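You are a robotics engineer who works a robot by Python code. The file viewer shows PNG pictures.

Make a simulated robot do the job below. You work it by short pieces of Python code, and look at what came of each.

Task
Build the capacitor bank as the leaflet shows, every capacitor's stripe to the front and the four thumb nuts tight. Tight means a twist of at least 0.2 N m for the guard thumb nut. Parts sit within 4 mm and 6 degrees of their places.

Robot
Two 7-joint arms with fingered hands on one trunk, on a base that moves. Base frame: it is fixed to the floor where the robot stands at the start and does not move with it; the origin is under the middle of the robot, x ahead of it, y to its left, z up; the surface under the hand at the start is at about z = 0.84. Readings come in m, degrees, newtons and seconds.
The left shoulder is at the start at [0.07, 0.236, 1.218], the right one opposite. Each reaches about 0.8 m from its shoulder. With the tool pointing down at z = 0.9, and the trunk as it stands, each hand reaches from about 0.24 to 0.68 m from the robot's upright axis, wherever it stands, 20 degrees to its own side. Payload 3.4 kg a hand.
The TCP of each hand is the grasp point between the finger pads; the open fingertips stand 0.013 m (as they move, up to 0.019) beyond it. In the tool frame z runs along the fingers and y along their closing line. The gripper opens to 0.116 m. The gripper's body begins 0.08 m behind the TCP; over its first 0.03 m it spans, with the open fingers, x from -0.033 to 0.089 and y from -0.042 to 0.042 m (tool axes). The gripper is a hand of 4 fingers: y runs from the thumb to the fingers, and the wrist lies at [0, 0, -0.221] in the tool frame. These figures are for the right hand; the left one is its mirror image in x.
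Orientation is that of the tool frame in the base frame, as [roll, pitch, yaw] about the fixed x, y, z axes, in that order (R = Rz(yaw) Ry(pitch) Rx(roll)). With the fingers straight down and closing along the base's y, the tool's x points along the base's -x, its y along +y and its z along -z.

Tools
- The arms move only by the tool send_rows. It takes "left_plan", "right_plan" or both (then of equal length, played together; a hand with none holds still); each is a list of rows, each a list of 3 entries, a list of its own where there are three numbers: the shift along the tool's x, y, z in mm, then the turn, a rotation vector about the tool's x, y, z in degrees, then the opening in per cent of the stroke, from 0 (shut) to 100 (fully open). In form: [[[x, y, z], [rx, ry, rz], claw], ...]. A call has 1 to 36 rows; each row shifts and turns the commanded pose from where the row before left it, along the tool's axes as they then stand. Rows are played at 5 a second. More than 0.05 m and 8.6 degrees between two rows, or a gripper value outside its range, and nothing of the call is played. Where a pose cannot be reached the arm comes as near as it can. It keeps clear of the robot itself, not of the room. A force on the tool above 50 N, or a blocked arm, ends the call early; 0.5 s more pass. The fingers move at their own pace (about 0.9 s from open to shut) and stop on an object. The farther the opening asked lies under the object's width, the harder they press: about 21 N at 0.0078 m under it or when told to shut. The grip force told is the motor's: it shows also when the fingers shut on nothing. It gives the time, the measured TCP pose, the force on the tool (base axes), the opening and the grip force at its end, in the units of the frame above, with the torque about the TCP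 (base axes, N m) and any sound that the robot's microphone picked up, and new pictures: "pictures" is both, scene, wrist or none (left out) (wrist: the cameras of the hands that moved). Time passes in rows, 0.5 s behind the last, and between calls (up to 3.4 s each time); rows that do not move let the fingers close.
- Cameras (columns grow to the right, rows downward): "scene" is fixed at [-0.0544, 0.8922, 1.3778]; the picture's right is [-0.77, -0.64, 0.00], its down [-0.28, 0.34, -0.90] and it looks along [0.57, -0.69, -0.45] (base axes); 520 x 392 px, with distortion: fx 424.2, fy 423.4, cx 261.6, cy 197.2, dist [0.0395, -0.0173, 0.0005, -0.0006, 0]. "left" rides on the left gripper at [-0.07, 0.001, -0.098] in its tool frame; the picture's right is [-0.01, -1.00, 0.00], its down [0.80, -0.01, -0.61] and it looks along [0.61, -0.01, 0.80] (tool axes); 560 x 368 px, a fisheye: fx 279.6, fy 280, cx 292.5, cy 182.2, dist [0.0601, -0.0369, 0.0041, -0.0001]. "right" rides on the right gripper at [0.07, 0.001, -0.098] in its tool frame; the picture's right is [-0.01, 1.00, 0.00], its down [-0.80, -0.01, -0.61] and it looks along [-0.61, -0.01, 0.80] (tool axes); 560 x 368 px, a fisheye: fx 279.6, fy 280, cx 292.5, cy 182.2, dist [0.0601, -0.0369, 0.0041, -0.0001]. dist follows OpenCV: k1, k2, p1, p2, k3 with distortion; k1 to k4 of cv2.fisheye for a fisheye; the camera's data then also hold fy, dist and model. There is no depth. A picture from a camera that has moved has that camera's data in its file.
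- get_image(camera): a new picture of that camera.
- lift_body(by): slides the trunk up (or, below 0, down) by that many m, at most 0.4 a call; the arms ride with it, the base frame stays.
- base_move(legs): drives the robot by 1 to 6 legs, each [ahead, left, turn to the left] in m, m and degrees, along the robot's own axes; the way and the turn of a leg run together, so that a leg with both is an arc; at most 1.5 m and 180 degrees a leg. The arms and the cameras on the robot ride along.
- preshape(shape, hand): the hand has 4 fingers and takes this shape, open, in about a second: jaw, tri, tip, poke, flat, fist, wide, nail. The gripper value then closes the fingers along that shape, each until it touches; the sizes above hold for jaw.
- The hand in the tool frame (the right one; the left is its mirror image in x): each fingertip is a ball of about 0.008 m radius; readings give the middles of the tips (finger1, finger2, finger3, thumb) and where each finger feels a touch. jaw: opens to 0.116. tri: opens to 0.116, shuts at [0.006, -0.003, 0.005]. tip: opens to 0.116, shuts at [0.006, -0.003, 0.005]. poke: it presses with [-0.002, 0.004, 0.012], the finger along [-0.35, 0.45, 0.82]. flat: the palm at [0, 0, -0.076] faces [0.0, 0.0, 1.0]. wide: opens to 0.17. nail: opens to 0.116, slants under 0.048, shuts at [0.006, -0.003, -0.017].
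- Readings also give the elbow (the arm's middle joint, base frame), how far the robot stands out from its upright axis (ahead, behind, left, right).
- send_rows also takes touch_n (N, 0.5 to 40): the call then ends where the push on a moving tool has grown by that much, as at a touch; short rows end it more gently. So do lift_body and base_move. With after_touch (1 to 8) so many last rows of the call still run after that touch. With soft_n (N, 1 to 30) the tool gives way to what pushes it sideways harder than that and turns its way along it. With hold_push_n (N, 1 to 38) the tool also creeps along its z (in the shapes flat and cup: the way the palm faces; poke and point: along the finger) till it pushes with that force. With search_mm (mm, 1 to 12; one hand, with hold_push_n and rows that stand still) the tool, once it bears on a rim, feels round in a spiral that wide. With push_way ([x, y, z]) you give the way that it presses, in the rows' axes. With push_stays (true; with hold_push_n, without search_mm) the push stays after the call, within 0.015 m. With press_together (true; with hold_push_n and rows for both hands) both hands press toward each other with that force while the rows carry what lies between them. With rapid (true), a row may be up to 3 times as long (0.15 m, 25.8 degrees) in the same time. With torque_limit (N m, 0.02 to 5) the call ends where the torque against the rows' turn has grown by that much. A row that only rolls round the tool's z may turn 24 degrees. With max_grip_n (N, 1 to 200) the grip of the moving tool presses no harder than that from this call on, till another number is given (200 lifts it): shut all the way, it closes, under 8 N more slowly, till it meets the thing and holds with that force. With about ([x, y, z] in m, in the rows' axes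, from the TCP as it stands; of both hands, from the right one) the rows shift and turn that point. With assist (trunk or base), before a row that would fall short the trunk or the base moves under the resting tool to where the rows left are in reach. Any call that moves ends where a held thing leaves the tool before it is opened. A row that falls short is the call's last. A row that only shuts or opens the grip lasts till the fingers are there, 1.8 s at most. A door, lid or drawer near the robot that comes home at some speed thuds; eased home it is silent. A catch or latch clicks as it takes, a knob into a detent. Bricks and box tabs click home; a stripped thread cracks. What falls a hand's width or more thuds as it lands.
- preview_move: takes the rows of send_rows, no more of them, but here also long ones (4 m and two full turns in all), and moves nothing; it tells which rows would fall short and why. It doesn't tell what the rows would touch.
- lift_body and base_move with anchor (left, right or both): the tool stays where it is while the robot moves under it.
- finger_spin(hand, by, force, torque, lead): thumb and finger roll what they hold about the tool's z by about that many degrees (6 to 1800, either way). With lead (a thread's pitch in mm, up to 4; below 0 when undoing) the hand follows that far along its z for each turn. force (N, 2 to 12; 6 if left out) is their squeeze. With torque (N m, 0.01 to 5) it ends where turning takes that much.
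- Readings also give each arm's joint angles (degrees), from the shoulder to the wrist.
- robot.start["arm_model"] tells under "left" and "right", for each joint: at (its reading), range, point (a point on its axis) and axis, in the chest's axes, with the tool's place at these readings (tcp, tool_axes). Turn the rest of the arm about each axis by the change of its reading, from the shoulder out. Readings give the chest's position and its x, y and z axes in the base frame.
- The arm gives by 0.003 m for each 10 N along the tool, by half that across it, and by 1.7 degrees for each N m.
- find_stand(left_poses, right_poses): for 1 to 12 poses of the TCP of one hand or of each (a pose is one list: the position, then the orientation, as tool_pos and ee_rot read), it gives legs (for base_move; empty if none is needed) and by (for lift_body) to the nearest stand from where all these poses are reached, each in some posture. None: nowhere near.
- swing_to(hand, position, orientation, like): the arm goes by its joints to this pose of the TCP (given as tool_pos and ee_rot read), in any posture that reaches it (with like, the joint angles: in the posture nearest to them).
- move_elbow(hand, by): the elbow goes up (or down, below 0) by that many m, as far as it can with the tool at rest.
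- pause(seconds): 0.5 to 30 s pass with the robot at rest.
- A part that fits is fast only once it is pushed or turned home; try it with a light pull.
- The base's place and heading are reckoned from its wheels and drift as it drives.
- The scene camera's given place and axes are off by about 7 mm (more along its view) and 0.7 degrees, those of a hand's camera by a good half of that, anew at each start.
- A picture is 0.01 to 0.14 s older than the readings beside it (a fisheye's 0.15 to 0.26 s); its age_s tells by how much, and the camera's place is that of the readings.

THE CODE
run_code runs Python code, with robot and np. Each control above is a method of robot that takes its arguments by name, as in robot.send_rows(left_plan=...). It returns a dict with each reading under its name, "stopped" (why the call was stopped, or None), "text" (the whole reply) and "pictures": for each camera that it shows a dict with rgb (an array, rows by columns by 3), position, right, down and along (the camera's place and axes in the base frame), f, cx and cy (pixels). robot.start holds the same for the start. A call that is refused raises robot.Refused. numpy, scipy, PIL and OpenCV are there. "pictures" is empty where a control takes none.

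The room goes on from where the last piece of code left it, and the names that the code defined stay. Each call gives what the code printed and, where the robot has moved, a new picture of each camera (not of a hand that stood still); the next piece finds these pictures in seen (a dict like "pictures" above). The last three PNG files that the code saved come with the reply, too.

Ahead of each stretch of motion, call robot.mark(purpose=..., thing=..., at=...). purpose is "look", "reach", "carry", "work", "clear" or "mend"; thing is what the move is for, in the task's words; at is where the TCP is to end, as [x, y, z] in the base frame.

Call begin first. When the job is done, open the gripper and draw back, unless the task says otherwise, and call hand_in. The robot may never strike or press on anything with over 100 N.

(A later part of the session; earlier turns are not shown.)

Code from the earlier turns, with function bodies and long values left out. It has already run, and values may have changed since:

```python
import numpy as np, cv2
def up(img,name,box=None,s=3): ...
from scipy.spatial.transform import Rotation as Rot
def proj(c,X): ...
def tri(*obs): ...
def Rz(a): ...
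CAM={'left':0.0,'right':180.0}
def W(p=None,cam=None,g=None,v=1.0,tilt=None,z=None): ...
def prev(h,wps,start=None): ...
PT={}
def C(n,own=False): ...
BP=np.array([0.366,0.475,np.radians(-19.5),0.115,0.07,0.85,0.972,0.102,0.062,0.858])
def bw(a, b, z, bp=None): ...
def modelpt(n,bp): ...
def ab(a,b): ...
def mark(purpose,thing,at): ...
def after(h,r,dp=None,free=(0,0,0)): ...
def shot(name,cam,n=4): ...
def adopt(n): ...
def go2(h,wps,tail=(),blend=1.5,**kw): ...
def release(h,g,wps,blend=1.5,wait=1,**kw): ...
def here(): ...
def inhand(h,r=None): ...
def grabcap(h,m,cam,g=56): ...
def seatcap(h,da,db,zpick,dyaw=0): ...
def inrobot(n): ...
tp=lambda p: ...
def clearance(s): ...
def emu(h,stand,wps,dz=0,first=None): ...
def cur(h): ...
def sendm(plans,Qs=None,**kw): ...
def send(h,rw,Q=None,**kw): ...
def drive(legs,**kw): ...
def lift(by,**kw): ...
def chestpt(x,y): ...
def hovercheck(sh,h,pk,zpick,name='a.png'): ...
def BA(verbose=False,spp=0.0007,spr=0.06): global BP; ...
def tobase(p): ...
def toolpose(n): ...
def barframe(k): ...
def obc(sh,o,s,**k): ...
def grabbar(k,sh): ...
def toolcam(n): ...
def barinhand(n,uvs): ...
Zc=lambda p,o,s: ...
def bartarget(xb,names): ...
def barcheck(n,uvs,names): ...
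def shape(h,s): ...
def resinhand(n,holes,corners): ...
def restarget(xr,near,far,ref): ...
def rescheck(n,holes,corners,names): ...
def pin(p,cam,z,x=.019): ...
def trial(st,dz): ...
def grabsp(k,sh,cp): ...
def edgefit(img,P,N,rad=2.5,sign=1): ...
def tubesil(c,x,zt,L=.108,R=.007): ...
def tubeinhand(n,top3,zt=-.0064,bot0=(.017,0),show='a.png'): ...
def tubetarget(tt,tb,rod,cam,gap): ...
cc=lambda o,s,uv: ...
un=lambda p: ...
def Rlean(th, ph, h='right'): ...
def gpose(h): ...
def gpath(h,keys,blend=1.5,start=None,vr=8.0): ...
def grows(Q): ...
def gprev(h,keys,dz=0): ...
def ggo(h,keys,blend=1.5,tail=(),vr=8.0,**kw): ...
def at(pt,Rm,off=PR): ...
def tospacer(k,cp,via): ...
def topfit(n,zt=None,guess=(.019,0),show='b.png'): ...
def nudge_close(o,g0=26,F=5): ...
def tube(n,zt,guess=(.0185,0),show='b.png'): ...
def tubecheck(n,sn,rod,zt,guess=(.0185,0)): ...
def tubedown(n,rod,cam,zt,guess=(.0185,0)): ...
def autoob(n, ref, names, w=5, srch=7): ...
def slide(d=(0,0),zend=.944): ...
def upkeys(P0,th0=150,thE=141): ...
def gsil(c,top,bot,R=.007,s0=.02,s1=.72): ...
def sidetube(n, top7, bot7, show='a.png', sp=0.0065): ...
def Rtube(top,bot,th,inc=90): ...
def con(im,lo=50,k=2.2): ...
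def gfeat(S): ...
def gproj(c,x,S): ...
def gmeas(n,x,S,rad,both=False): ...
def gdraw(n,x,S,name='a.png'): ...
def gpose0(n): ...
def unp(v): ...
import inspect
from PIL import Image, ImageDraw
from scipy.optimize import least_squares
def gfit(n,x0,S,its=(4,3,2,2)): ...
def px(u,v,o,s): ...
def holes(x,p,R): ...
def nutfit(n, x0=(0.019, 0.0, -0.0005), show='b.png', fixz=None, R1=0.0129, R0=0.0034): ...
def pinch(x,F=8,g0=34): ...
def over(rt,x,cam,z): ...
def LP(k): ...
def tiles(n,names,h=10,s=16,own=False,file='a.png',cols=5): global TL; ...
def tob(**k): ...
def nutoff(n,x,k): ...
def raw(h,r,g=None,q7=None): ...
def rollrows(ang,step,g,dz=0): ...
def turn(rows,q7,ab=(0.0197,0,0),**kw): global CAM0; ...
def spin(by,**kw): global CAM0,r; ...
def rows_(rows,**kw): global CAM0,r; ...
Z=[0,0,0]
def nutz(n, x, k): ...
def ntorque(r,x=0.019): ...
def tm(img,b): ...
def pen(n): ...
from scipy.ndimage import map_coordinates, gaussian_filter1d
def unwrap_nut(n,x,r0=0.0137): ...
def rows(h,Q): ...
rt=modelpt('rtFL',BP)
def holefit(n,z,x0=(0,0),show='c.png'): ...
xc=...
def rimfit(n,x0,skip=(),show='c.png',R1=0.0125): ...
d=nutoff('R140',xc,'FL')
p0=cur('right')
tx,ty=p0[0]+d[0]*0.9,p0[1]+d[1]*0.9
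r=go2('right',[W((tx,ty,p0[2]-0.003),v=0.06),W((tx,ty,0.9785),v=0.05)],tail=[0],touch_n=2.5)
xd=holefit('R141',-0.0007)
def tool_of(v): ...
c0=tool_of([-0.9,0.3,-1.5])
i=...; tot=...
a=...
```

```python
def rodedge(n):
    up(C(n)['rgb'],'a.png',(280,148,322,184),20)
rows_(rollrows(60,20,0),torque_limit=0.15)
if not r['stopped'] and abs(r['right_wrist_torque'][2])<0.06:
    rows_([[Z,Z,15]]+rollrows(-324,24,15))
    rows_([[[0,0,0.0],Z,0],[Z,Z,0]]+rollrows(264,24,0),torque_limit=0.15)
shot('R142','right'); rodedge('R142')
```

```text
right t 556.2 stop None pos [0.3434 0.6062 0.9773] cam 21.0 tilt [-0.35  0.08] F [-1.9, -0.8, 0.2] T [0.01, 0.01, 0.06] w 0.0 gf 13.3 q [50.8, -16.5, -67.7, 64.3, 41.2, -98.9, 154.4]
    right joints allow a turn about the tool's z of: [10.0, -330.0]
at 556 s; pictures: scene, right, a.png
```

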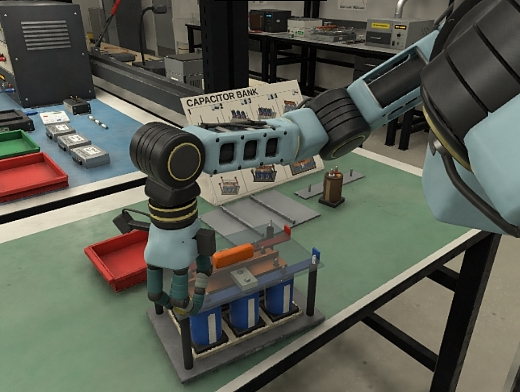

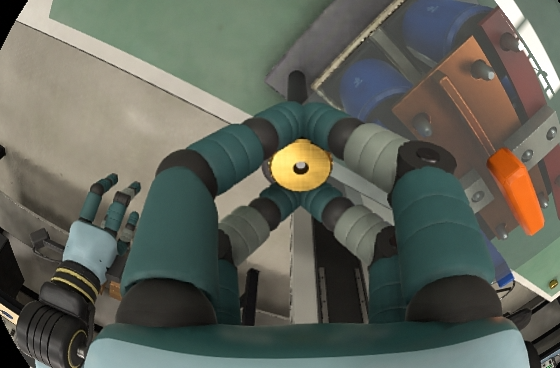

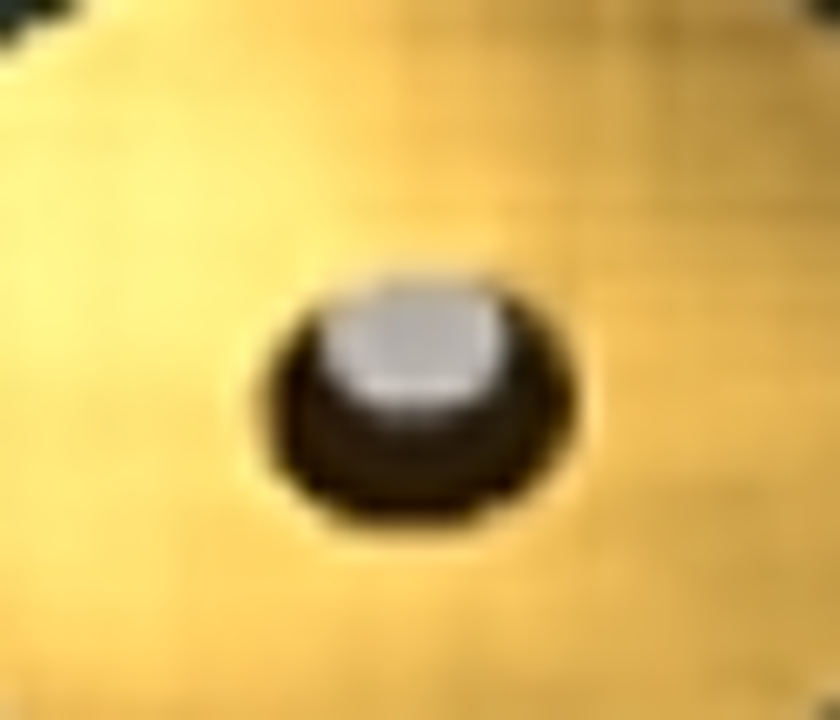

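```python
rows_([[Z,Z,15]]+rollrows(-288,24,15))
rows_([[Z,Z,0],[Z,Z,0]]+rollrows(216,18,0),torque_limit=0.14,max_grip_n=20)
print(r['right_fingertips'])
shot('R143','right'); rodedge('R143')
```

```text
right t 560.1 stop None pos [0.3437 0.6056 0.9793] cam 308.8 tilt [-0.19  0.23] F [-0.2, 0.2, -0.2] T [0.0, 0.01, 0.01] w 0.0172 gf 0.1 q [72.6, -13.1, -94.2, 64.5, 74.9, -82.6, -123.4]
    right joints allow a turn about the tool's z of: [300.0, -50.0]
right t 563.6 stop stopped in row 10 (right hand): the torque grew by the amount asked; the commanded pose is now the measured one pos [0.3421 0.6075 0.9787] cam 177.6 tilt [-0.08  0.4 ] F [-0.2, -0.8, 1.0] T [-0.01, 0.01, 0.02] w 0.0 gf 20.0 q [65.1, -13.1, -84.9, 64.6, 63.7, -89.1, 5.6]
    right joints allow a turn about the tool's z of: [170.0, -180.0] | stopped in row 10 (right hand): the torque grew by the amount asked; the commanded pose is now the measured one
[[0.0193, 0.0023, 0.0037], [-0.0188, 0.0062, 0.005], [-0.019, 0.0012, 0.001], [0.0189, -0.0043, 0.0027]]
at 564 s; pictures: scene, right, a.png
```

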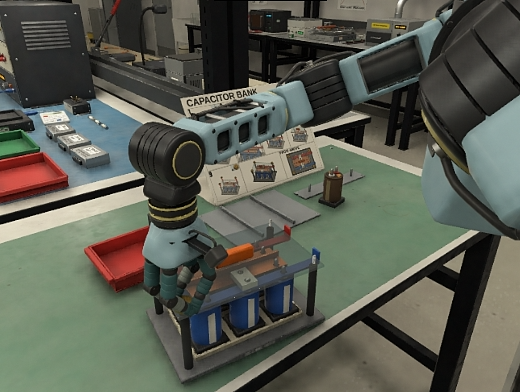

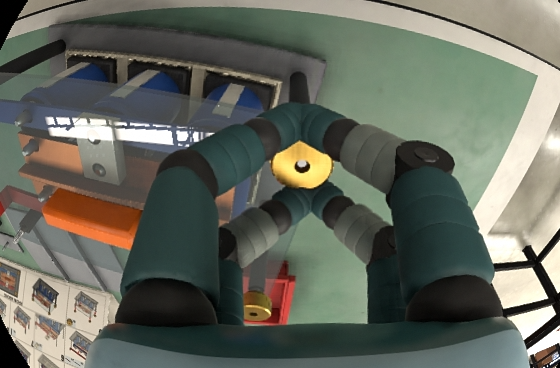

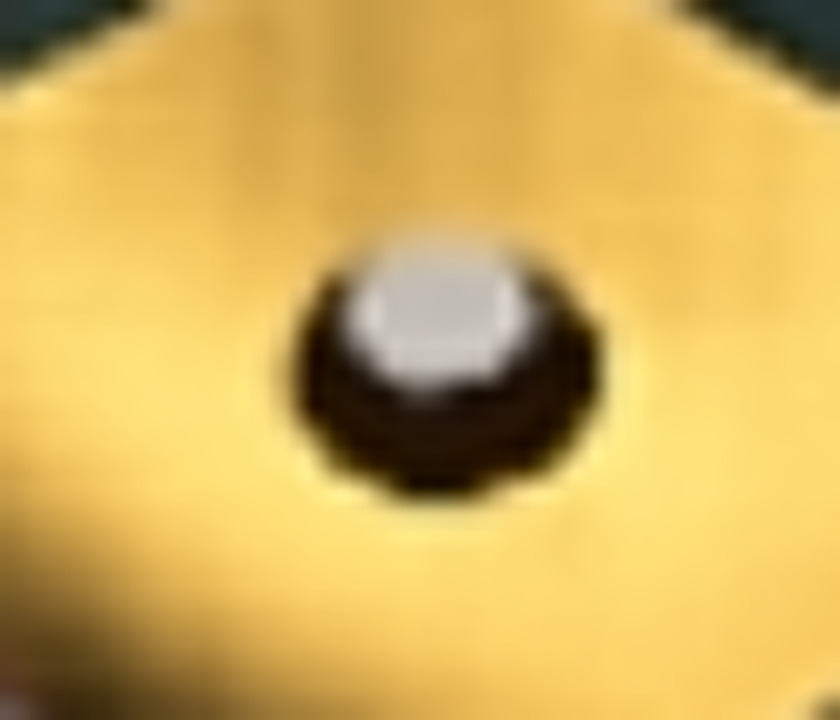

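```python
dz=(r['right_tool_pos'][2]-0.9777)*1e3
rows_([[Z,Z,32],[[-9.6,0,dz/2],Z,32],[[-9.6,0,dz/2],Z,32],[Z,Z,32],[Z,Z,32]])
shot('R144','right'); xe=holefit('R144',r['right_tool_pos'][2]-0.9777,x0=(0.019,0))
def finaltight(xe,ang=56,tag='Rt'):
    global r
    dx,dy=xe[0]*1e3-19.0,xe[1]*1e3
    assert abs(dx)<4 and abs(dy)<3,(dx,dy)
    rows_([[[dx,dy,0],Z,28],[Z,Z,0],[Z,Z,0],[Z,Z,0],[Z,Z,0],[Z,Z,0],[Z,Z,0]],max_grip_n=200)
    shot(tag+'a','right',1); pen(tag+'a'); x_=holefit(tag+'a',r['right_tool_pos'][2]-0.9777,x0=(0.019,0),show=None); ntorque(r,x_[0])
    r=turn(rollrows(ang,4,0),r['right_joint angles'][6],ab=(0.019,0,0),torque_limit=0.33)
    shot(tag+'b','right'); pen(tag+'b'); x_=holefit(tag+'b',r['right_tool_pos'][2]-0.9777,x0=(0.020,0)); ntorque(r,x_[0]); print(r['right_fingertips'])
    return x_
xf=finaltight(xe,tag='Rt2')
```

```text
right t 565.4 stop None pos [0.362  0.6062 0.9772] cam 177.9 tilt [-0.29  0.31] F [0.3, 0.3, 0.2] T [-0.03, 0.0, 0.01] w 0.0377 gf 0.1 q [65.7, -13.4, -84.1, 60.7, 64.0, -88.3, 1.8]
    right_mean force: [0.55, -0.4, 0.34] | right joints allow a turn about the tool's z of: [170.0, -170.0]
hole in tool mm [18.04 -0.07 -0.5   3.37]
right t 567.6 stop None pos [0.3647 0.6066 0.9771] cam 177.9 tilt [-0.19  0.21] F [1.4, 0.4, 0.2] T [0.06, -0.06, 0.07] w 0.0158 gf 20.9 q [65.8, -13.5, -84.1, 60.3, 64.0, -88.2, 1.5]
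    right_mean force: [0.37, 0.27, 0.31] | right_touch: [[0.019, 0.0123, 0.0036], -, -, [0.0199, -0.0143, 0.004]] | right joints allow a turn about the tool's z of: [170.0, -170.0]
Rt2a half gap mm 18.35 rear 2.25 (-2.75, 0.75, 0.72) (-3.5, 0.25, 0.8)
hole in tool mm [21.45 -0.89 -0.6   3.36]
twist about the nut 0.08
right t 571.5 stop None pos [0.3596 0.5841 0.9765] cam 122.2 tilt [-0.52  0.26] F [8.6, -12.7, 0.7] T [-0.03, -0.01, 0.14] w 0.0152 gf 21.1 q [60.2, -9.6, -79.1, 68.2, 57.0, -93.1, 58.4]
    right_touch: [[0.0201, 0.0089, 0.0041], -, -, [0.0198, -0.0126, 0.0033]] | right joints allow a turn about the tool's z of: [120.0, -230.0]
Rt2b half gap mm 16.11 rear 3.5 (2.25, 2.5, 0.8) (-10.0, 0.75, 0.91)
hole in tool mm [24.65 -1.98 -1.2   1.66]
twist about the nut 0.153
[[0.0194, 0.013, 0.0039], [-0.0191, 0.0057, 0.0036], [-0.0184, -0.0055, 0.0033], [0.0165, -0.0168, 0.0024]]
at 571 s; pictures: scene, right, c.png
```

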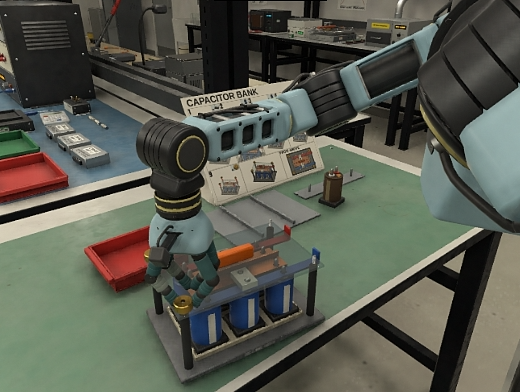

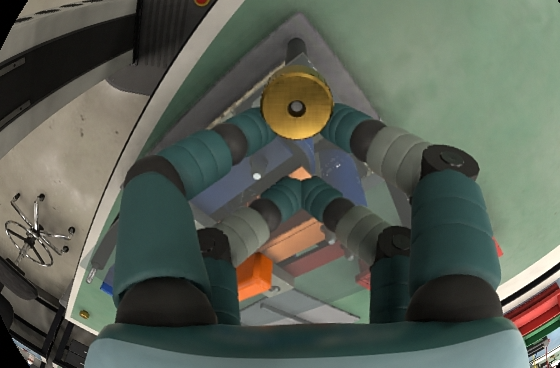

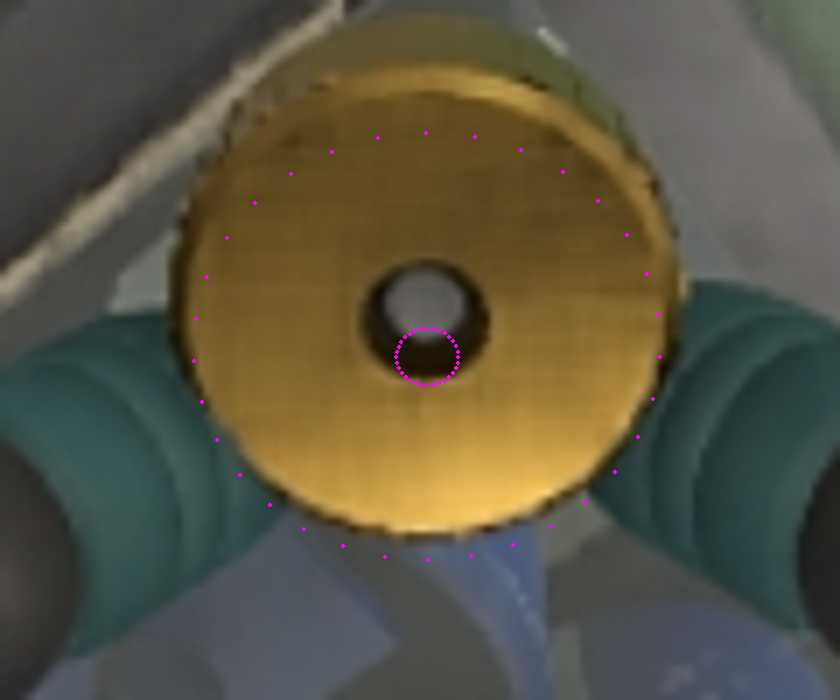

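```python
rows_([[Z,Z,30],[[2.4,-0.9,0],Z,30],[Z,Z,30],[Z,Z,30],[Z,Z,30]])
def pairpos(n,x0=0.019,show='c.png'):
    shot(n,'right'); z=r['right_tool_pos'][2]-0.9777
    y=nutfit(n,x0=(x0,0,z),fixz=z,show=show); return y
xe=pairpos('R145')
```

```text
right t 574.8 stop None pos [0.3521 0.591  0.9765] cam 122.0 tilt [-0.16  0.25] F [0.3, -0.2, -0.4] T [0.03, 0.01, -0.02] w 0.0358 gf 0.1 q [60.0, -10.2, -78.9, 68.2, 56.7, -93.0, 58.9]
    right_mean force: [0.26, 0.31, -0.06] | right joints allow a turn about the tool's z of: [120.0, -230.0]
nut in tool mm [17.96 -0.5  -1.2  12.7   3.36] rms 0.52
at 575 s; pictures: scene, right, c.png
```

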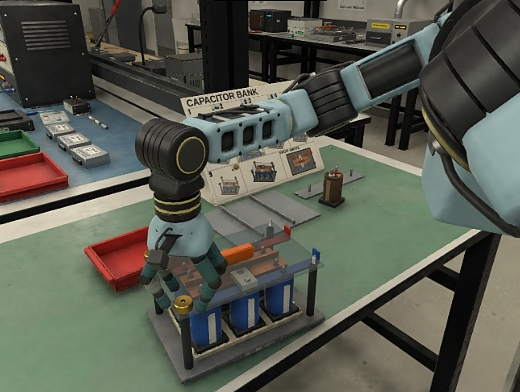

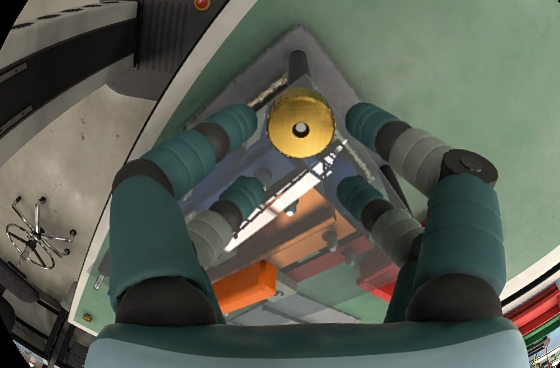

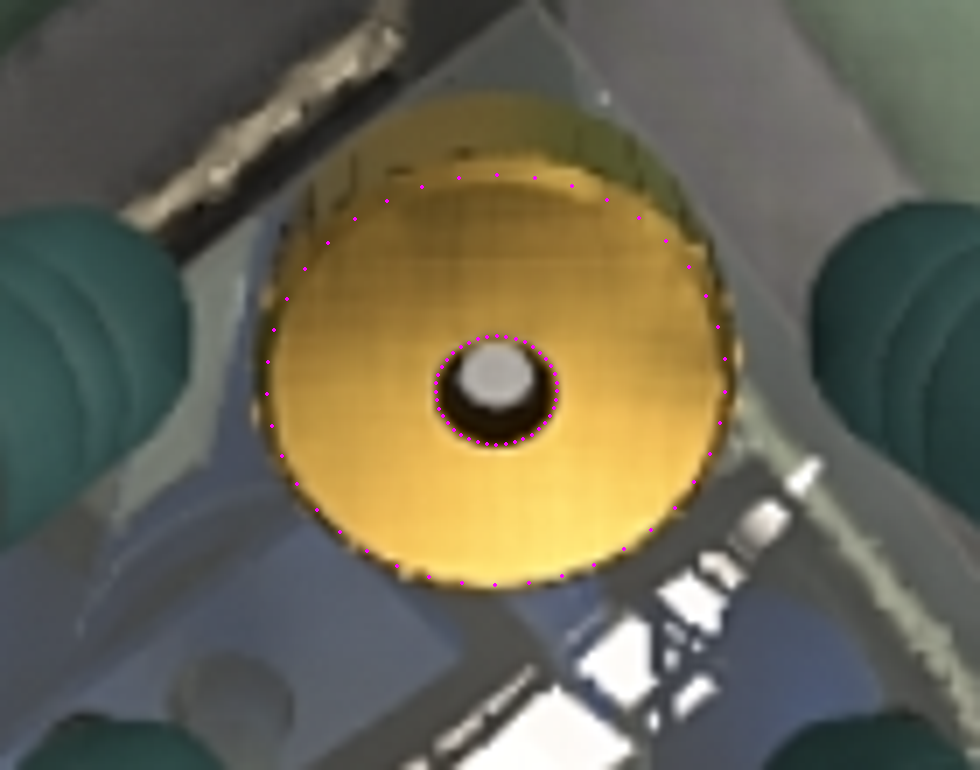

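```python
def tighten(n=6,step=15,goal=0.245,tag='Ru'):
    global r
    dx=dy=0; xs=0.0188; out=[]
    for j in range(n):
        r=turn([[[dx/3,dy/3,0],[0,0,step/3],0]]*3,r['right_joint angles'][6],ab=(0.0188,0,0),torque_limit=0.33)
        shot(tag+str(j),'right',1); z=r['right_tool_pos'][2]-0.9777
        y=nutfit(tag+str(j),x0=(xs,0,z),fixz=z,show=None); xs=y[0]
        F=tool_of(r['right_ft_force']); tw=ntorque(r,xs); out.append(tw)
        print('   F tool',F.round(1),'x',round(xs*1e3,1))
        if tw>=goal or r['stopped']: break
        un=xs*1e3+F[0]/2.3
        dx=float(np.clip(0.5*(xs*1e3-18.7)+0.3*(un-18.7),-2,2)); dy=float(np.clip(F[1]/5,-0.7,0.7))
    return out
rows_([[[0,-0.4,-0.6],Z,26]]+[[Z,Z,0]]*6,max_grip_n=200)
xe=pairpos('R146',show=None)
if abs(xe[0]-0.0187)<0.0013:
    tw=tighten(n=6)
    shot('R147','right'); up(C('R147')['rgb'],'a.png',(220,60,380,230),5)
```

```text
right t 577.3 stop None pos [0.3501 0.5927 0.979 ] cam 122.1 tilt [-0.24  0.2 ] F [-0.1, 0.0, 0.4] T [-0.01, -0.05, 0.11] w 0.0151 gf 21.1 q [60.0, -10.2, -79.0, 68.3, 56.7, -93.1, 59.0]
    right_mean force: [-0.08, 0.09, 0.07] | right_touch: [[0.0185, 0.0129, 0.0047], -, -, [0.0197, -0.0131, 0.0035]] | right joints allow a turn about the tool's z of: [120.0, -230.0]
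nut in tool mm [16.48  0.14  1.3  13.12  3.4 ] rms 0.54
at 577 s; pictures: scene, right
```

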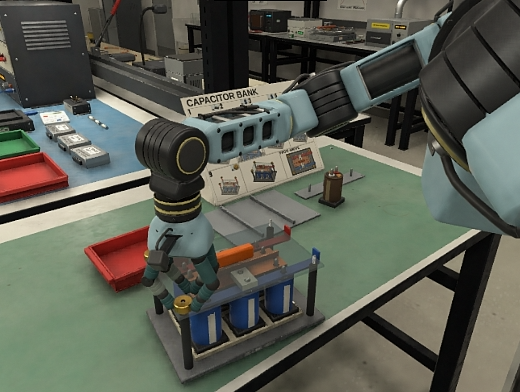

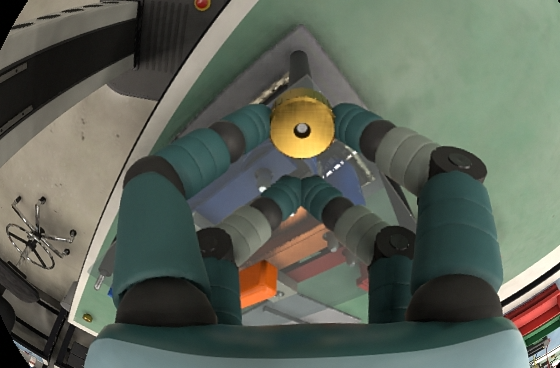

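```python
def tighten(dx=0,z=-0.0002,n=6,step=15,goal=0.245,tag='Ru',xs=0.0188):
    global r
    dy=0; out=[]
    for j in range(n):
        r=turn([[[dx/3,dy/3,0],[0,0,step/3],0]]*3,r['right_joint angles'][6],ab=(0.0188,0,0),torque_limit=0.33)
        shot(tag+str(j),'right',1)
        y=nutfit(tag+str(j),x0=(xs,0,z),fixz=z,show=None); xs=y[0]
        F=tool_of(r['right_ft_force']); tw=ntorque(r,xs); out.append(tw)
        print('   F tool',F.round(1),'x',round(xs*1e3,1))
        if tw>=goal or r['stopped']: break
        un=xs*1e3+F[0]/2.3
        dx=float(np.clip(0.4*(xs*1e3-18.7)+0.3*(un-18.7),-1.5,1.5)); dy=float(np.clip(F[1]/5,-0.7,0.7))
    return out
tw=tighten(dx=-1.4,n=5,xs=0.0172)
shot('R147','right'); up(C('R147')['rgb'],'a.png',(220,60,380,230),5)
```

```text
right t 578.5 stop None pos [0.3462 0.592  0.978 ] cam 107.6 tilt [-0.09  0.29] F [-1.8, 7.7, 0.9] T [-0.01, -0.06, 0.23] w 0.0152 gf 20.7 q [58.0, -9.9, -77.1, 70.0, 54.2, -94.6, 73.4]
    right_touch: [[0.0171, 0.0143, 0.0038], -, -, [0.0177, -0.0131, 0.0028]] | right joints allow a turn about the tool's z of: [100.0, -250.0]
nut in tool mm [15.29  0.21 -0.2  12.75  3.37] rms 0.55
twist about the nut 0.239
   F tool [ 7.9  0.6 -0.9] x 15.3
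right t 579.6 stop None pos [0.3436 0.5889 0.9789] cam 92.6 tilt [-0.01  0.3 ] F [-2.1, 2.9, -0.3] T [0.0, -0.03, 0.26] w 0.0153 gf 21.1 q [55.8, -9.7, -75.2, 71.5, 51.5, -96.3, 88.2]
    right_touch: [[0.0183, 0.0128, 0.0035], -, -, [0.0191, -0.0132, 0.003]] | right joints allow a turn about the tool's z of: [90.0, -260.0]
nut in tool mm [19.08  0.03 -0.2  12.87  3.36] rms 0.63
twist about the nut 0.222
   F tool [ 3.  -2.   0.3] x 19.1
right t 580.9 stop None pos [0.3382 0.5859 0.9789] cam 77.4 tilt [-0.27  0.16] F [-3.3, -5.8, 1.0] T [-0.03, 0.01, 0.19] w 0.0152 gf 20.5 q [54.4, -10.1, -74.4, 72.2, 49.7, -97.5, 103.7]
    right_touch: [[0.0184, 0.0123, 0.0036], -, -, [0.0194, -0.0137, 0.0033]] | right joints allow a turn about the tool's z of: [70.0, -280.0]
nut in tool mm [21.86 -0.61 -0.2  12.01  3.38] rms 0.72
twist about the nut 0.147
   F tool [-6.4 -1.9 -1. ] x 21.9
right t 582.2 stop None pos [0.3332 0.5879 0.9778] cam 62.4 tilt [-0.58  0.19] F [-5.3, -10.1, -0.2] T [-0.02, 0.01, 0.31] w 0.0152 gf 20.8 q [52.3, -11.6, -72.3, 71.6, 46.7, -99.1, 117.7]
    right_touch: [[0.0183, 0.0123, 0.0039], -, -, [0.0181, -0.014, 0.0028]] | right joints allow a turn about the tool's z of: [60.0, -300.0]
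nut in tool mm [22.28 -0.7  -0.2  12.72  3.41] rms 0.63
twist about the nut 0.31
   F tool [-11.4   0.    0.3] x 22.3
at 582 s; pictures: scene, right, a.png
```

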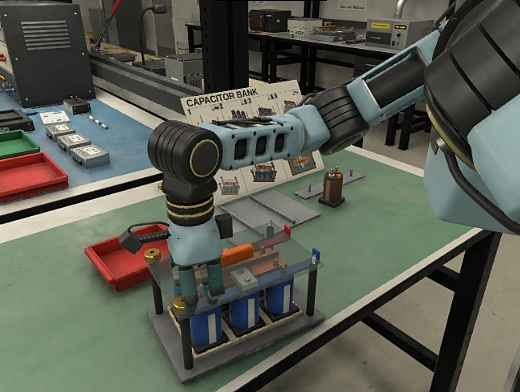

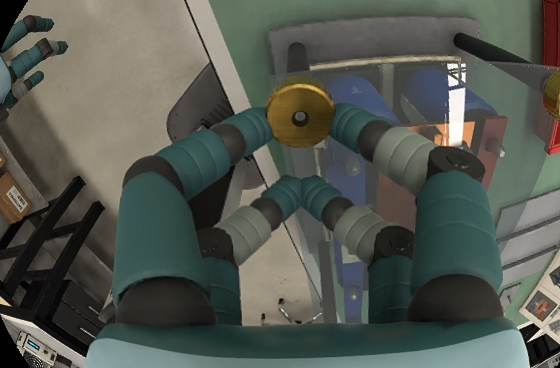

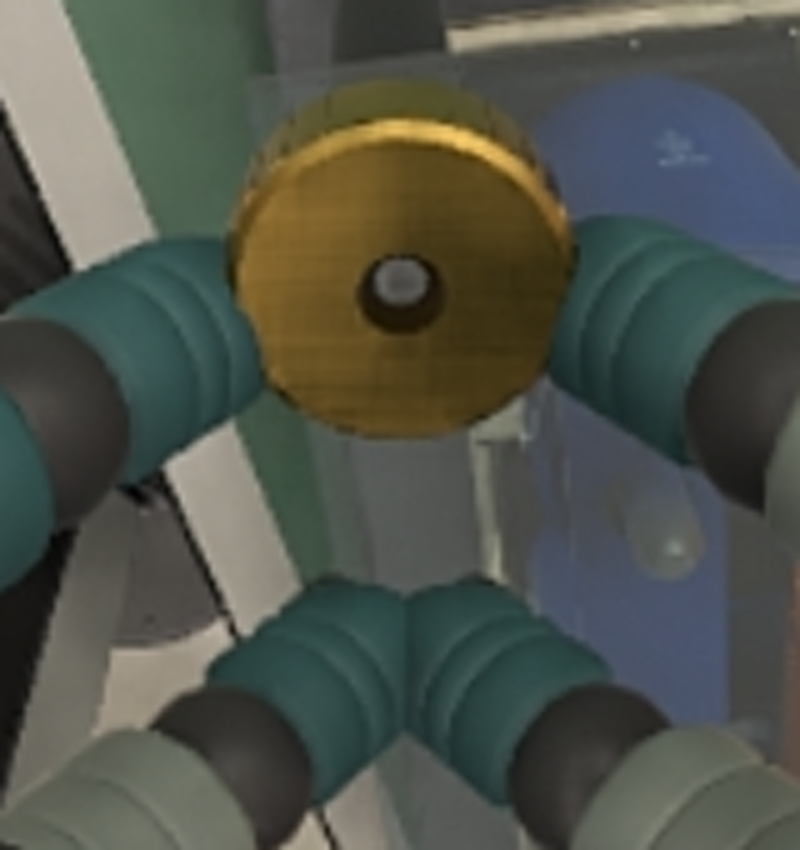

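```python
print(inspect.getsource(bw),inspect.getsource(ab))
def drawtab(n,box,s,a0=0.036,a1=0.056,b0=-0.1365,b1=-0.1395,zt=0.968):
    c=C(n,1); im=Image.fromarray(c['rgb'][box[1]:box[3],box[0]:box[2]]).resize(((box[2]-box[0])*s,(box[3]-box[1])*s),Image.BICUBIC); dr=ImageDraw.Draw(im)
    Rb=Rz(np.degrees(BP[2]))
    for sg in (1,-1):
        for a_ in (a0,a1):
            for b_ in (b0,b1):
                P=Rb@np.array([sg*a_,b_,0])+[BP[0],BP[1],zt]; q=(proj(c,P)+0.5-box[:2])*s; dr.ellipse([q[0]-2,q[1]-2,q[0]+2,q[1]+2],fill='yellow')
    return np.array(im)
Image.fromarray(np.vstack([drawtab('R107',(225,240,375,285),10),drawtab('R108',(225,270,375,315),10)])).save('a.png')
Image.fromarray(drawtab('S109',(262,212,330,272),16)).save('b.png')
```

```text
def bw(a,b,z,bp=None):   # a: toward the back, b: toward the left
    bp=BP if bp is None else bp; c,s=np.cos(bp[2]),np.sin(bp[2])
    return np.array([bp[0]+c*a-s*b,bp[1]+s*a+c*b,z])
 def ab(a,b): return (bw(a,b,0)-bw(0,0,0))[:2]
at 582 s; pictures: a.png, b.png
```

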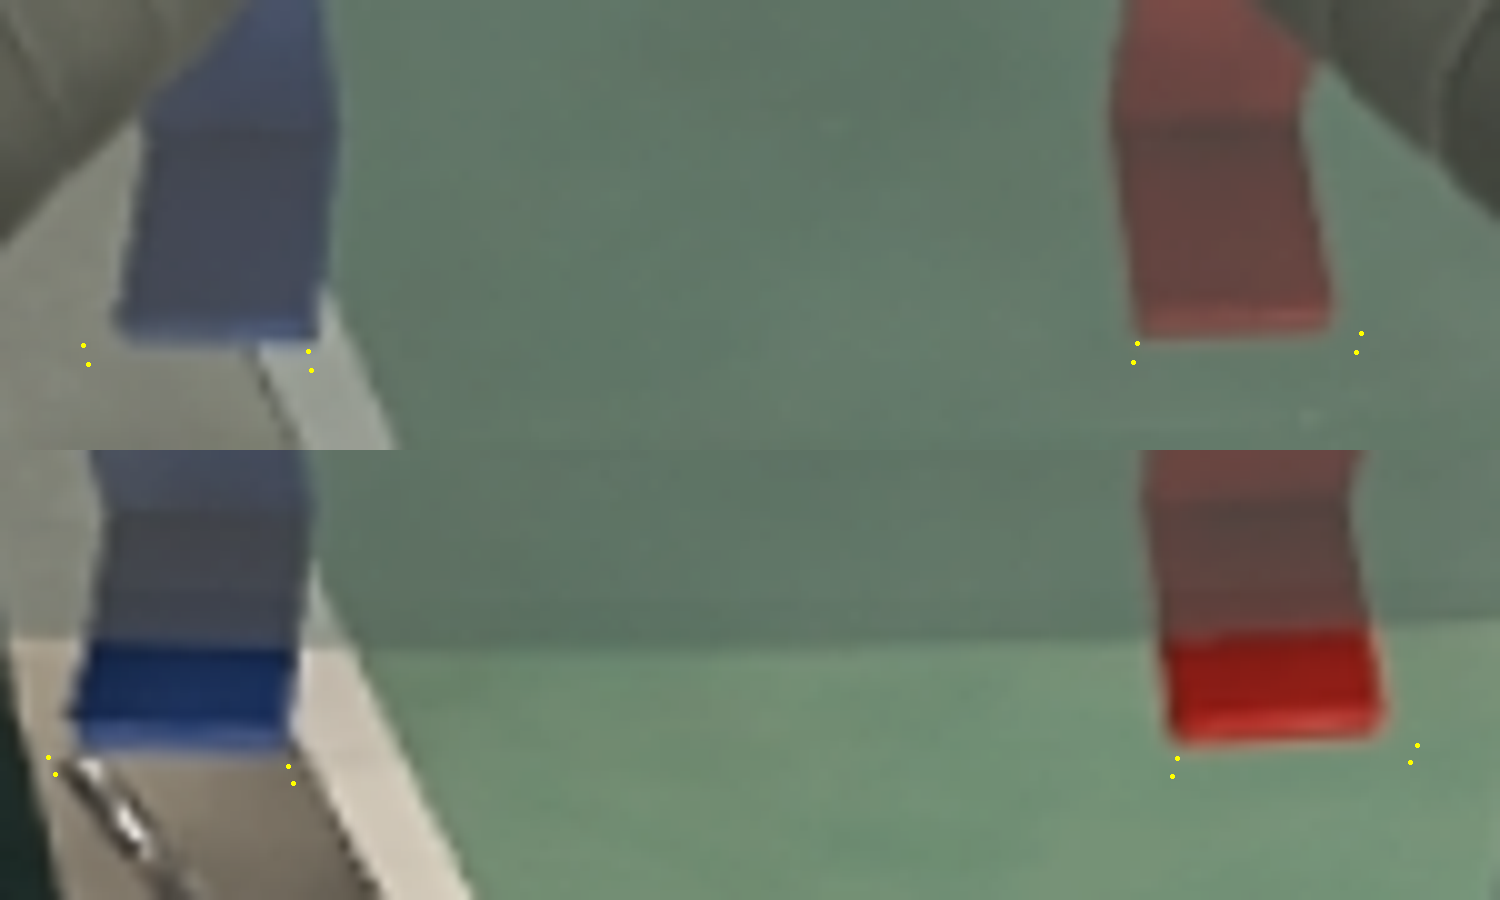

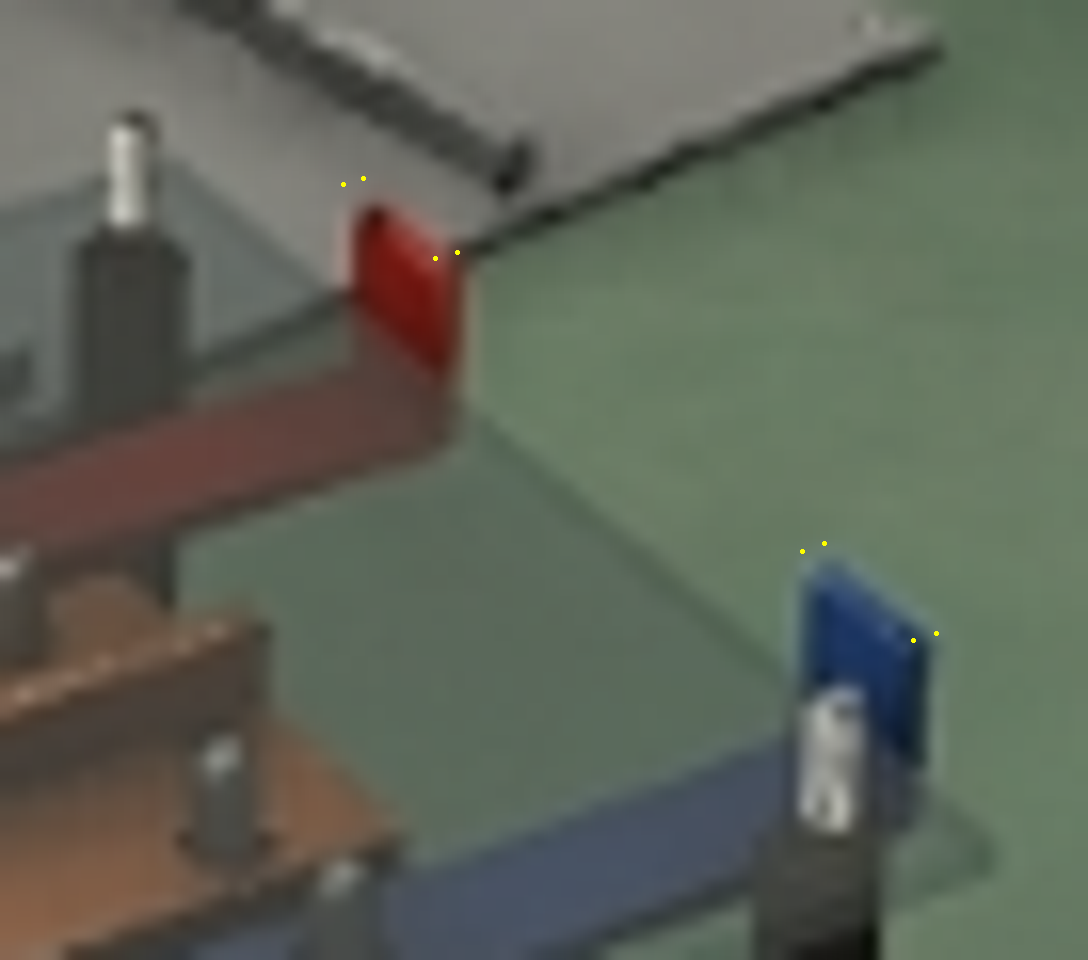

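```python
def pxy(u,v,box,s): return (box[0]+u/s-0.5,box[1]+v/s-0.5)
b7,b8,bs=(225,240),(225,270),(262,212)
obs={'blue outer far':[(C('R107',1),pxy(122,340,b7,10)),(C('R108'),pxy(80,750-450,b8,10)),(C('S109'),pxy(932,640,bs,16))],
'blue inner far':[(C('R107',1),pxy(318,343,b7,10)),(C('R108'),pxy(289,755-450,b8,10)),(C('S109'),pxy(833,558,bs,16))],
'red inner far':[(C('R107',1),pxy(1140,338,b7,10)),(C('R108'),pxy(1176,745-450,b8,10)),(C('S109'),pxy(466,262,bs,16))],
'red outer far':[(C('R107',1),pxy(1330,330,b7,10)),(C('R108'),pxy(1380,735-450,b8,10)),(C('S109'),pxy(378,198,bs,16))]}
for k_,o_ in obs.items():
    X=tri(*o_); X=X[0] if isinstance(X,tuple) else X
    print(k_,np.round(Rz(-np.degrees(BP[2]))@(np.array(X)-[BP[0],BP[1],0])*1e3,1))
# clearance of a slanted finger (tip sphere 8 mm, link 8.5 mm) to the tab's top edge, rod at the origin
def clear(tips,zc,ang,ztab=0.966):
    E=np.array([[a_,b_,ztab] for a_ in np.linspace(.0165,.0345,10) for b_ in (-.0205,-.024)]); best=1
    for t in np.radians(ang):
        Rm=np.array([[np.cos(t),np.sin(t)],[np.sin(t),-np.cos(t)]])
        for x_,y_ in tips:
            for s_ in np.linspace(0,0.03,7):
                P=np.r_[Rm@np.array([x_,y_+np.sign(y_)*s_*np.sin(0.75)]),zc+s_*np.cos(0.75)]
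                best=min(best,np.linalg.norm(E-P,axis=1).min()-0.008)
    return round(best*1e3,1)
A=np.arange(0,360,4)
for zc in (0.973,0.974,0.975,0.976,0.977,0.978):
    print(zc,'shut',clear([(.019,.0055),(.019,-.0055)],zc,A),'open',clear([(.019,.0165),(.019,-.0165)],zc,A))
```

```text
blue outer far [ -54.  -140.6  965.1]
blue inner far [ -36.2 -140.5  965.1]
red inner far [  37.2 -141.5  964.5]
red outer far [  54.2 -140.3  965.2]
0.973 shut 1.6 open -0.9
0.974 shut 2.3 open 0.1
0.975 shut 3.1 open 1.1
0.976 shut 3.9 open 2.1
0.977 shut 4.8 open 3.1
0.978 shut 5.7 open 4.1
at 582 s; pictures: none, as the robot has not moved
```

```python
p0=cur('right'); N3=PT['n3'].copy(); print(N3)
wps=[W((0.385,0.42,1.02),cam=75,g=28),W((0.40,0.15,1.02),cam=100),W((0.36,-0.08,1.005),cam=125),W((0.23,-0.165,0.95),cam=145,v=0.9),W((N3[0],N3[1],0.905),cam=150,g=28,v=0.6)]
pr=prev('right',[W((p0[0],p0[1],1.008),g=32,v=0.5)]+wps+[W(z=0.856)])
if 'every row is in reach' in pr['text']:
    mark('clear','thumb nut',[p0[0],p0[1],1.008])
    r=release('right',32,[W((p0[0],p0[1],1.008),cam=64,g=32,v=0.5)]); after('right',r)
    mark('reach','thumb nut',[N3[0],N3[1],0.856])
    r=go2('right',wps,tail=[28,28])
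    shot('R148','right'); shot('S111','scene')
    tiles('R148',['n3','scr1','scr2','scr3'],h=16,s=10)
    up(C('S111')['rgb'],'b.png',(135,205,335,330),7)
```

```text
[ 0.1768768  -0.17283282  0.85585748]
26 rows: every row is in reach
right fingertips at the last pose, as now bent (base frame): [[0.165, -0.145, 0.846], [0.192, -0.174, 0.846], [0.186, -0.183, 0.846], [0.149, -0.176, 0.847]]
right t 585.4 stop None pos [0.3337 0.5882 1.0082] cam 63.9 tilt [0.04 0.01] F [-0.3, 0.3, 0.2] T [-0.02, -0.01, 0.02] w 0.0382 gf 0.0 q [54.0, -11.3, -70.2, 75.4, 47.7, -102.7, 118.0]
    right joints allow a turn about the tool's z of: [60.0, -300.0]
   !! reading off the plan by [-3.5  2.4 -5. ]
right t 591.6 stop None pos [ 0.1734 -0.1705  0.9   ] cam 149.9 tilt [0.1  0.05] F [-0.2, 0.5, 0.2] T [-0.01, -0.03, 0.03] w 0.0342 gf 0.1 q [50.6, 126.4, -125.9, 109.1, 103.1, -19.5, -78.7]
    right_mean force: [0.06, -0.03, 0.0] | right joints allow a turn about the tool's z of: [300.0, -90.0]
at 592 s; pictures: scene, right, a.png, b.png
```

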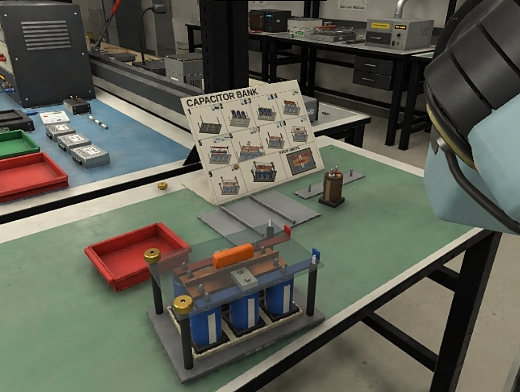

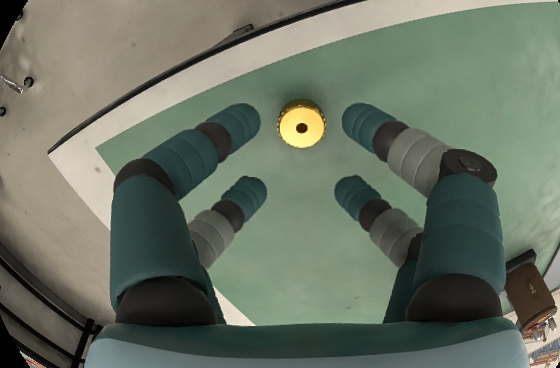

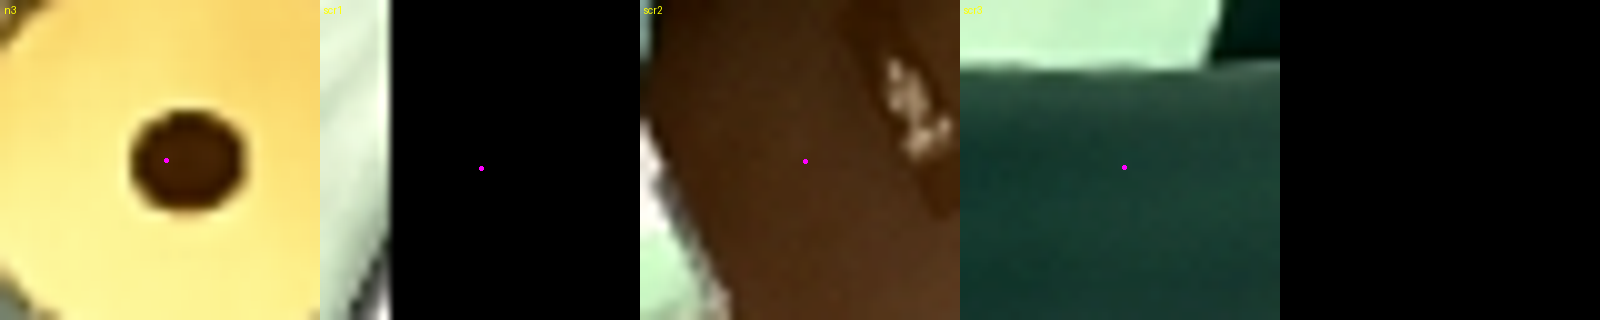

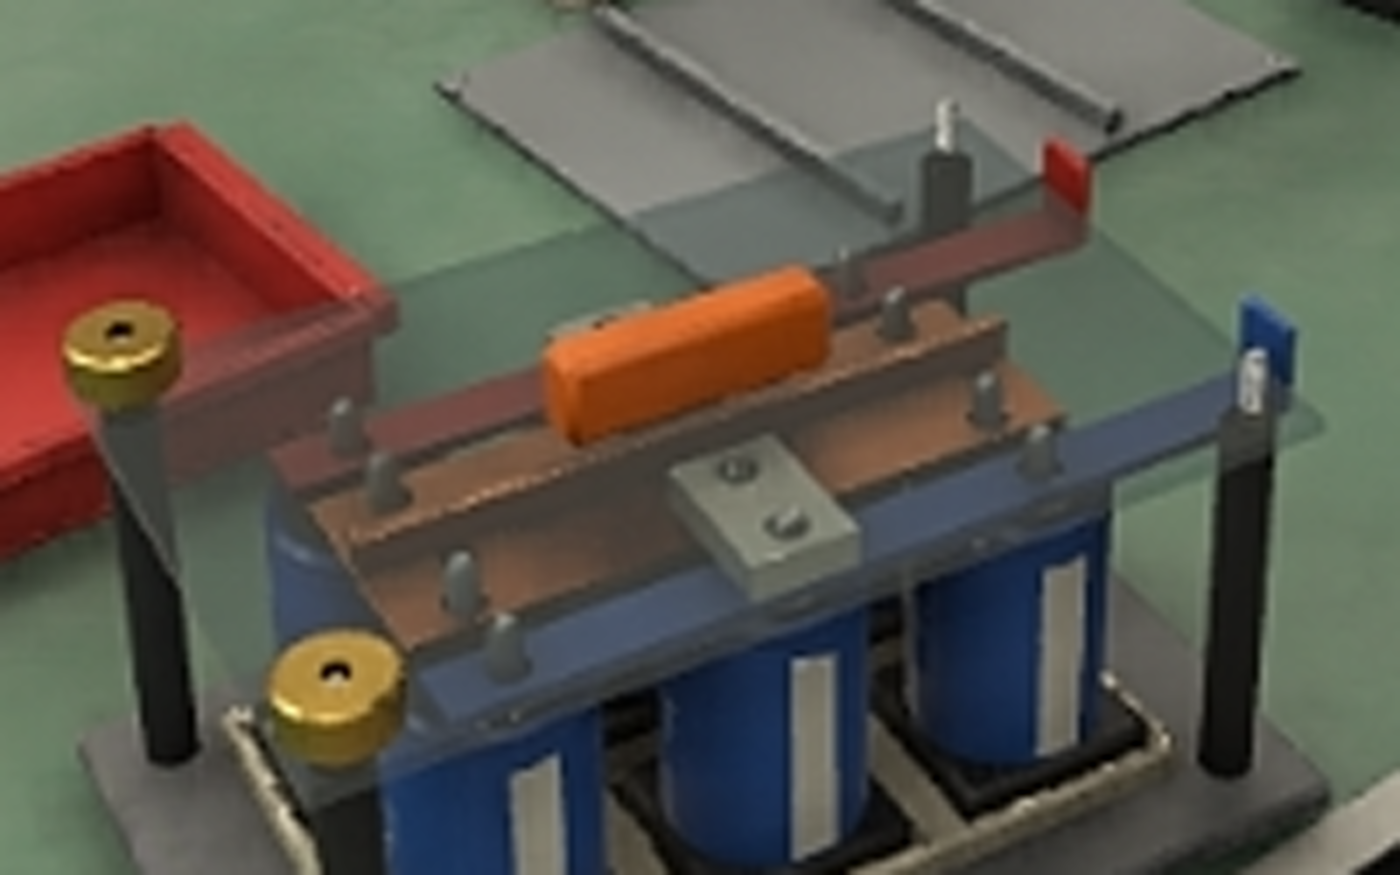

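```python
p,R=toolpose('R148'); z=p[2]-0.856
xg=holefit('R148',z,x0=(-0.003,0.001),show=None); yy=rimfit('R148',xg,show='c.png')
q=p+R@xg; print(p,q,cur('right'))
r=go2('right',[W((q[0],q[1],0.875),g=26,v=0.4),W((q[0],q[1],0.8575),v=0.2)],tail=[25,25,25],touch_n=5)
shot('R149','right'); p,R=toolpose('R149'); print(p,r['right_tool_pos'])
xg=holefit('R149',p[2]-0.856,show=None); yy=rimfit('R149',xg,show='c.png')
```

```text
hole in tool mm [-3.57  1.   43.64  3.13]
R148 top [-4.24  1.13 44.83] tilt [ 0.2 -2.8] R0 3.14
[ 0.17398653 -0.17115091  0.89964464] [ 0.17746007 -0.17189774  0.85598734] [ 1.73986535e-01 -1.71150911e-01  8.99644643e-01  1.49879997e+02
  9.67397155e-02  4.75443605e-02  2.80000000e+01]
right t 594.5 stop None pos [ 0.1778 -0.1713  0.857 ] cam 149.8 tilt [0.1  0.05] F [-0.2, 0.3, -0.4] T [-0.03, 0.0, 0.03] w 0.0279 gf 0.1 q [54.7, 116.9, -133.9, 102.4, 104.0, -13.9, -76.5]
    right_mean force: [-0.01, -0.29, -0.3] | right joints allow a turn about the tool's z of: [300.0, -100.0]
[ 0.17831891 -0.17135866  0.8567206 ] [0.1782, -0.172, 0.8562]
hole in tool mm [-0.29 -1.91  0.72  3.23]
R149 top [-0.98 -1.95  1.68] tilt [ 0.3 -1.4] R0 3.2
at 595 s; pictures: scene, right, c.png
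```

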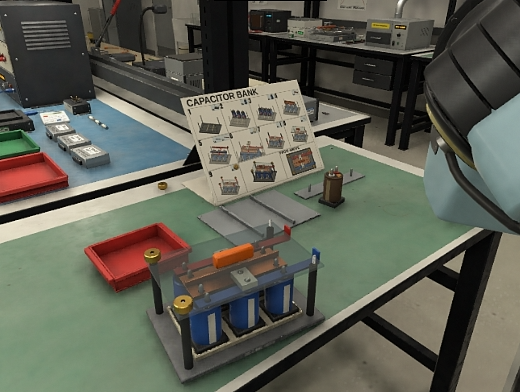

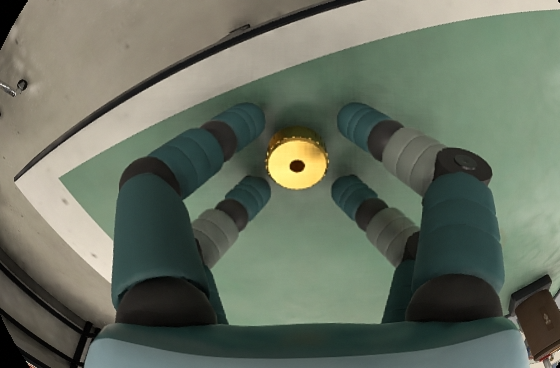

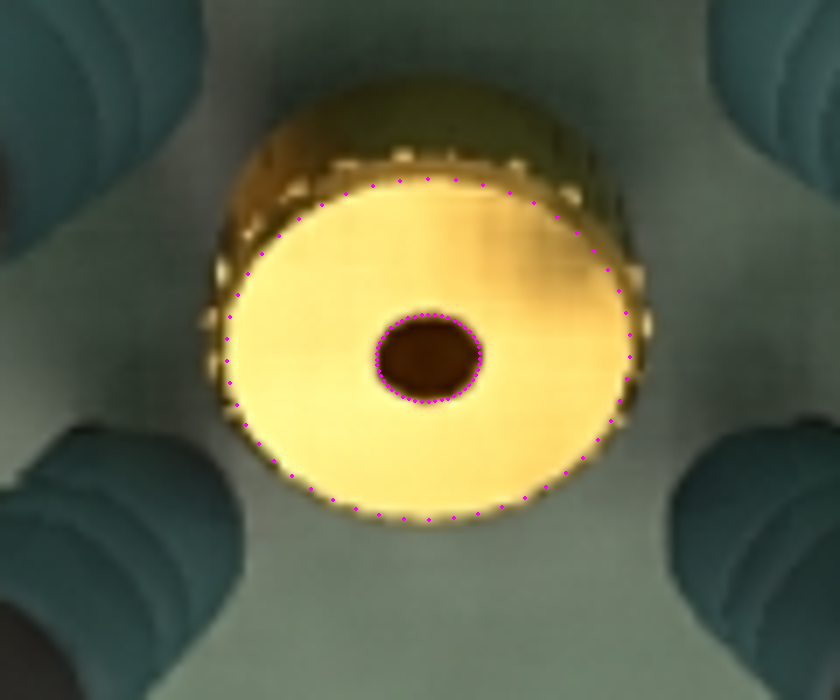

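```python
p0=cur('right'); d=R@np.array([-0.0005,-0.0018,0.0008])
r=go2('right',[W(p0[:3]+d,g=22,v=0.2)],tail=[22,0,0,0,0],max_grip_n=9)
shot('R150','right'); xa=holefit('R150',0.0002,show=None)
rt=modelpt('rtFR',BP)
mark('carry','thumb nut',[rt[0],rt[1],0.981])
r=go2('right',[W(z=0.869,v=0.15)],tail=[0])
print(r['right_fingertips'])
shot('R151','right'); xb=holefit('R151',0.0002,show=None)
a=np.hstack([np.array(Image.fromarray(C(n_)['rgb'][90:230,230:370]).resize((700,700),Image.BICUBIC)) for n_ in ('R150','R151')]); Image.fromarray(a).save('a.png')
hv=over(rt,xb,341,0.996)
wps=[W((0.215,-0.165,0.94),cam=160,v=0.6),W((0.36,-0.07,1.015),cam=205,v=0.8),W((0.39,0.15,1.02),cam=265,v=0.8),W((0.29,0.355,1.018),cam=330,v=0.8),W((hv[0],hv[1],1.007),cam=341,v=0.5),W(hv,v=0.25)]
pr=prev('right',wps)
```

```text
right t 597.1 stop None pos [ 0.1777 -0.1731  0.8559] cam 149.7 tilt [0.1  0.05] F [0.0, -0.1, 0.5] T [0.01, 0.01, -0.04] w 0.0 gf 8.6 q [55.8, 117.0, -134.7, 101.7, 104.8, -14.2, -77.7]
    right_mean force: [-0.36, -0.06, 0.03] | right joints allow a turn about the tool's z of: [300.0, -90.0]
hole in tool mm [-0.16  0.28  0.2   3.19]
right t 598.3 stop None pos [ 0.1776 -0.1732  0.8691] cam 149.7 tilt [0.1  0.05] F [-0.5, 0.0, -0.2] T [-0.01, -0.01, 0.01] w 0.0 gf 8.8 q [53.8, 119.9, -131.5, 104.1, 103.8, -16.0, -77.7]
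    right joints allow a turn about the tool's z of: [300.0, -90.0]
[[0.0188, 0.0068, 0.0055], [-0.0197, 0.0061, 0.003], [-0.0189, -0.006, 0.0041], [0.019, -0.0042, 0.0043]]
hole in tool mm [-0.31  0.33  0.2   3.2 ]
28 rows: every row is in reach
right fingertips at the last pose, as now bent (base frame): [[0.283, 0.375, 0.992], [0.247, 0.388, 0.993], [0.251, 0.4, 0.993], [0.287, 0.385, 0.993]]
at 598 s; pictures: scene, right, a.png
```

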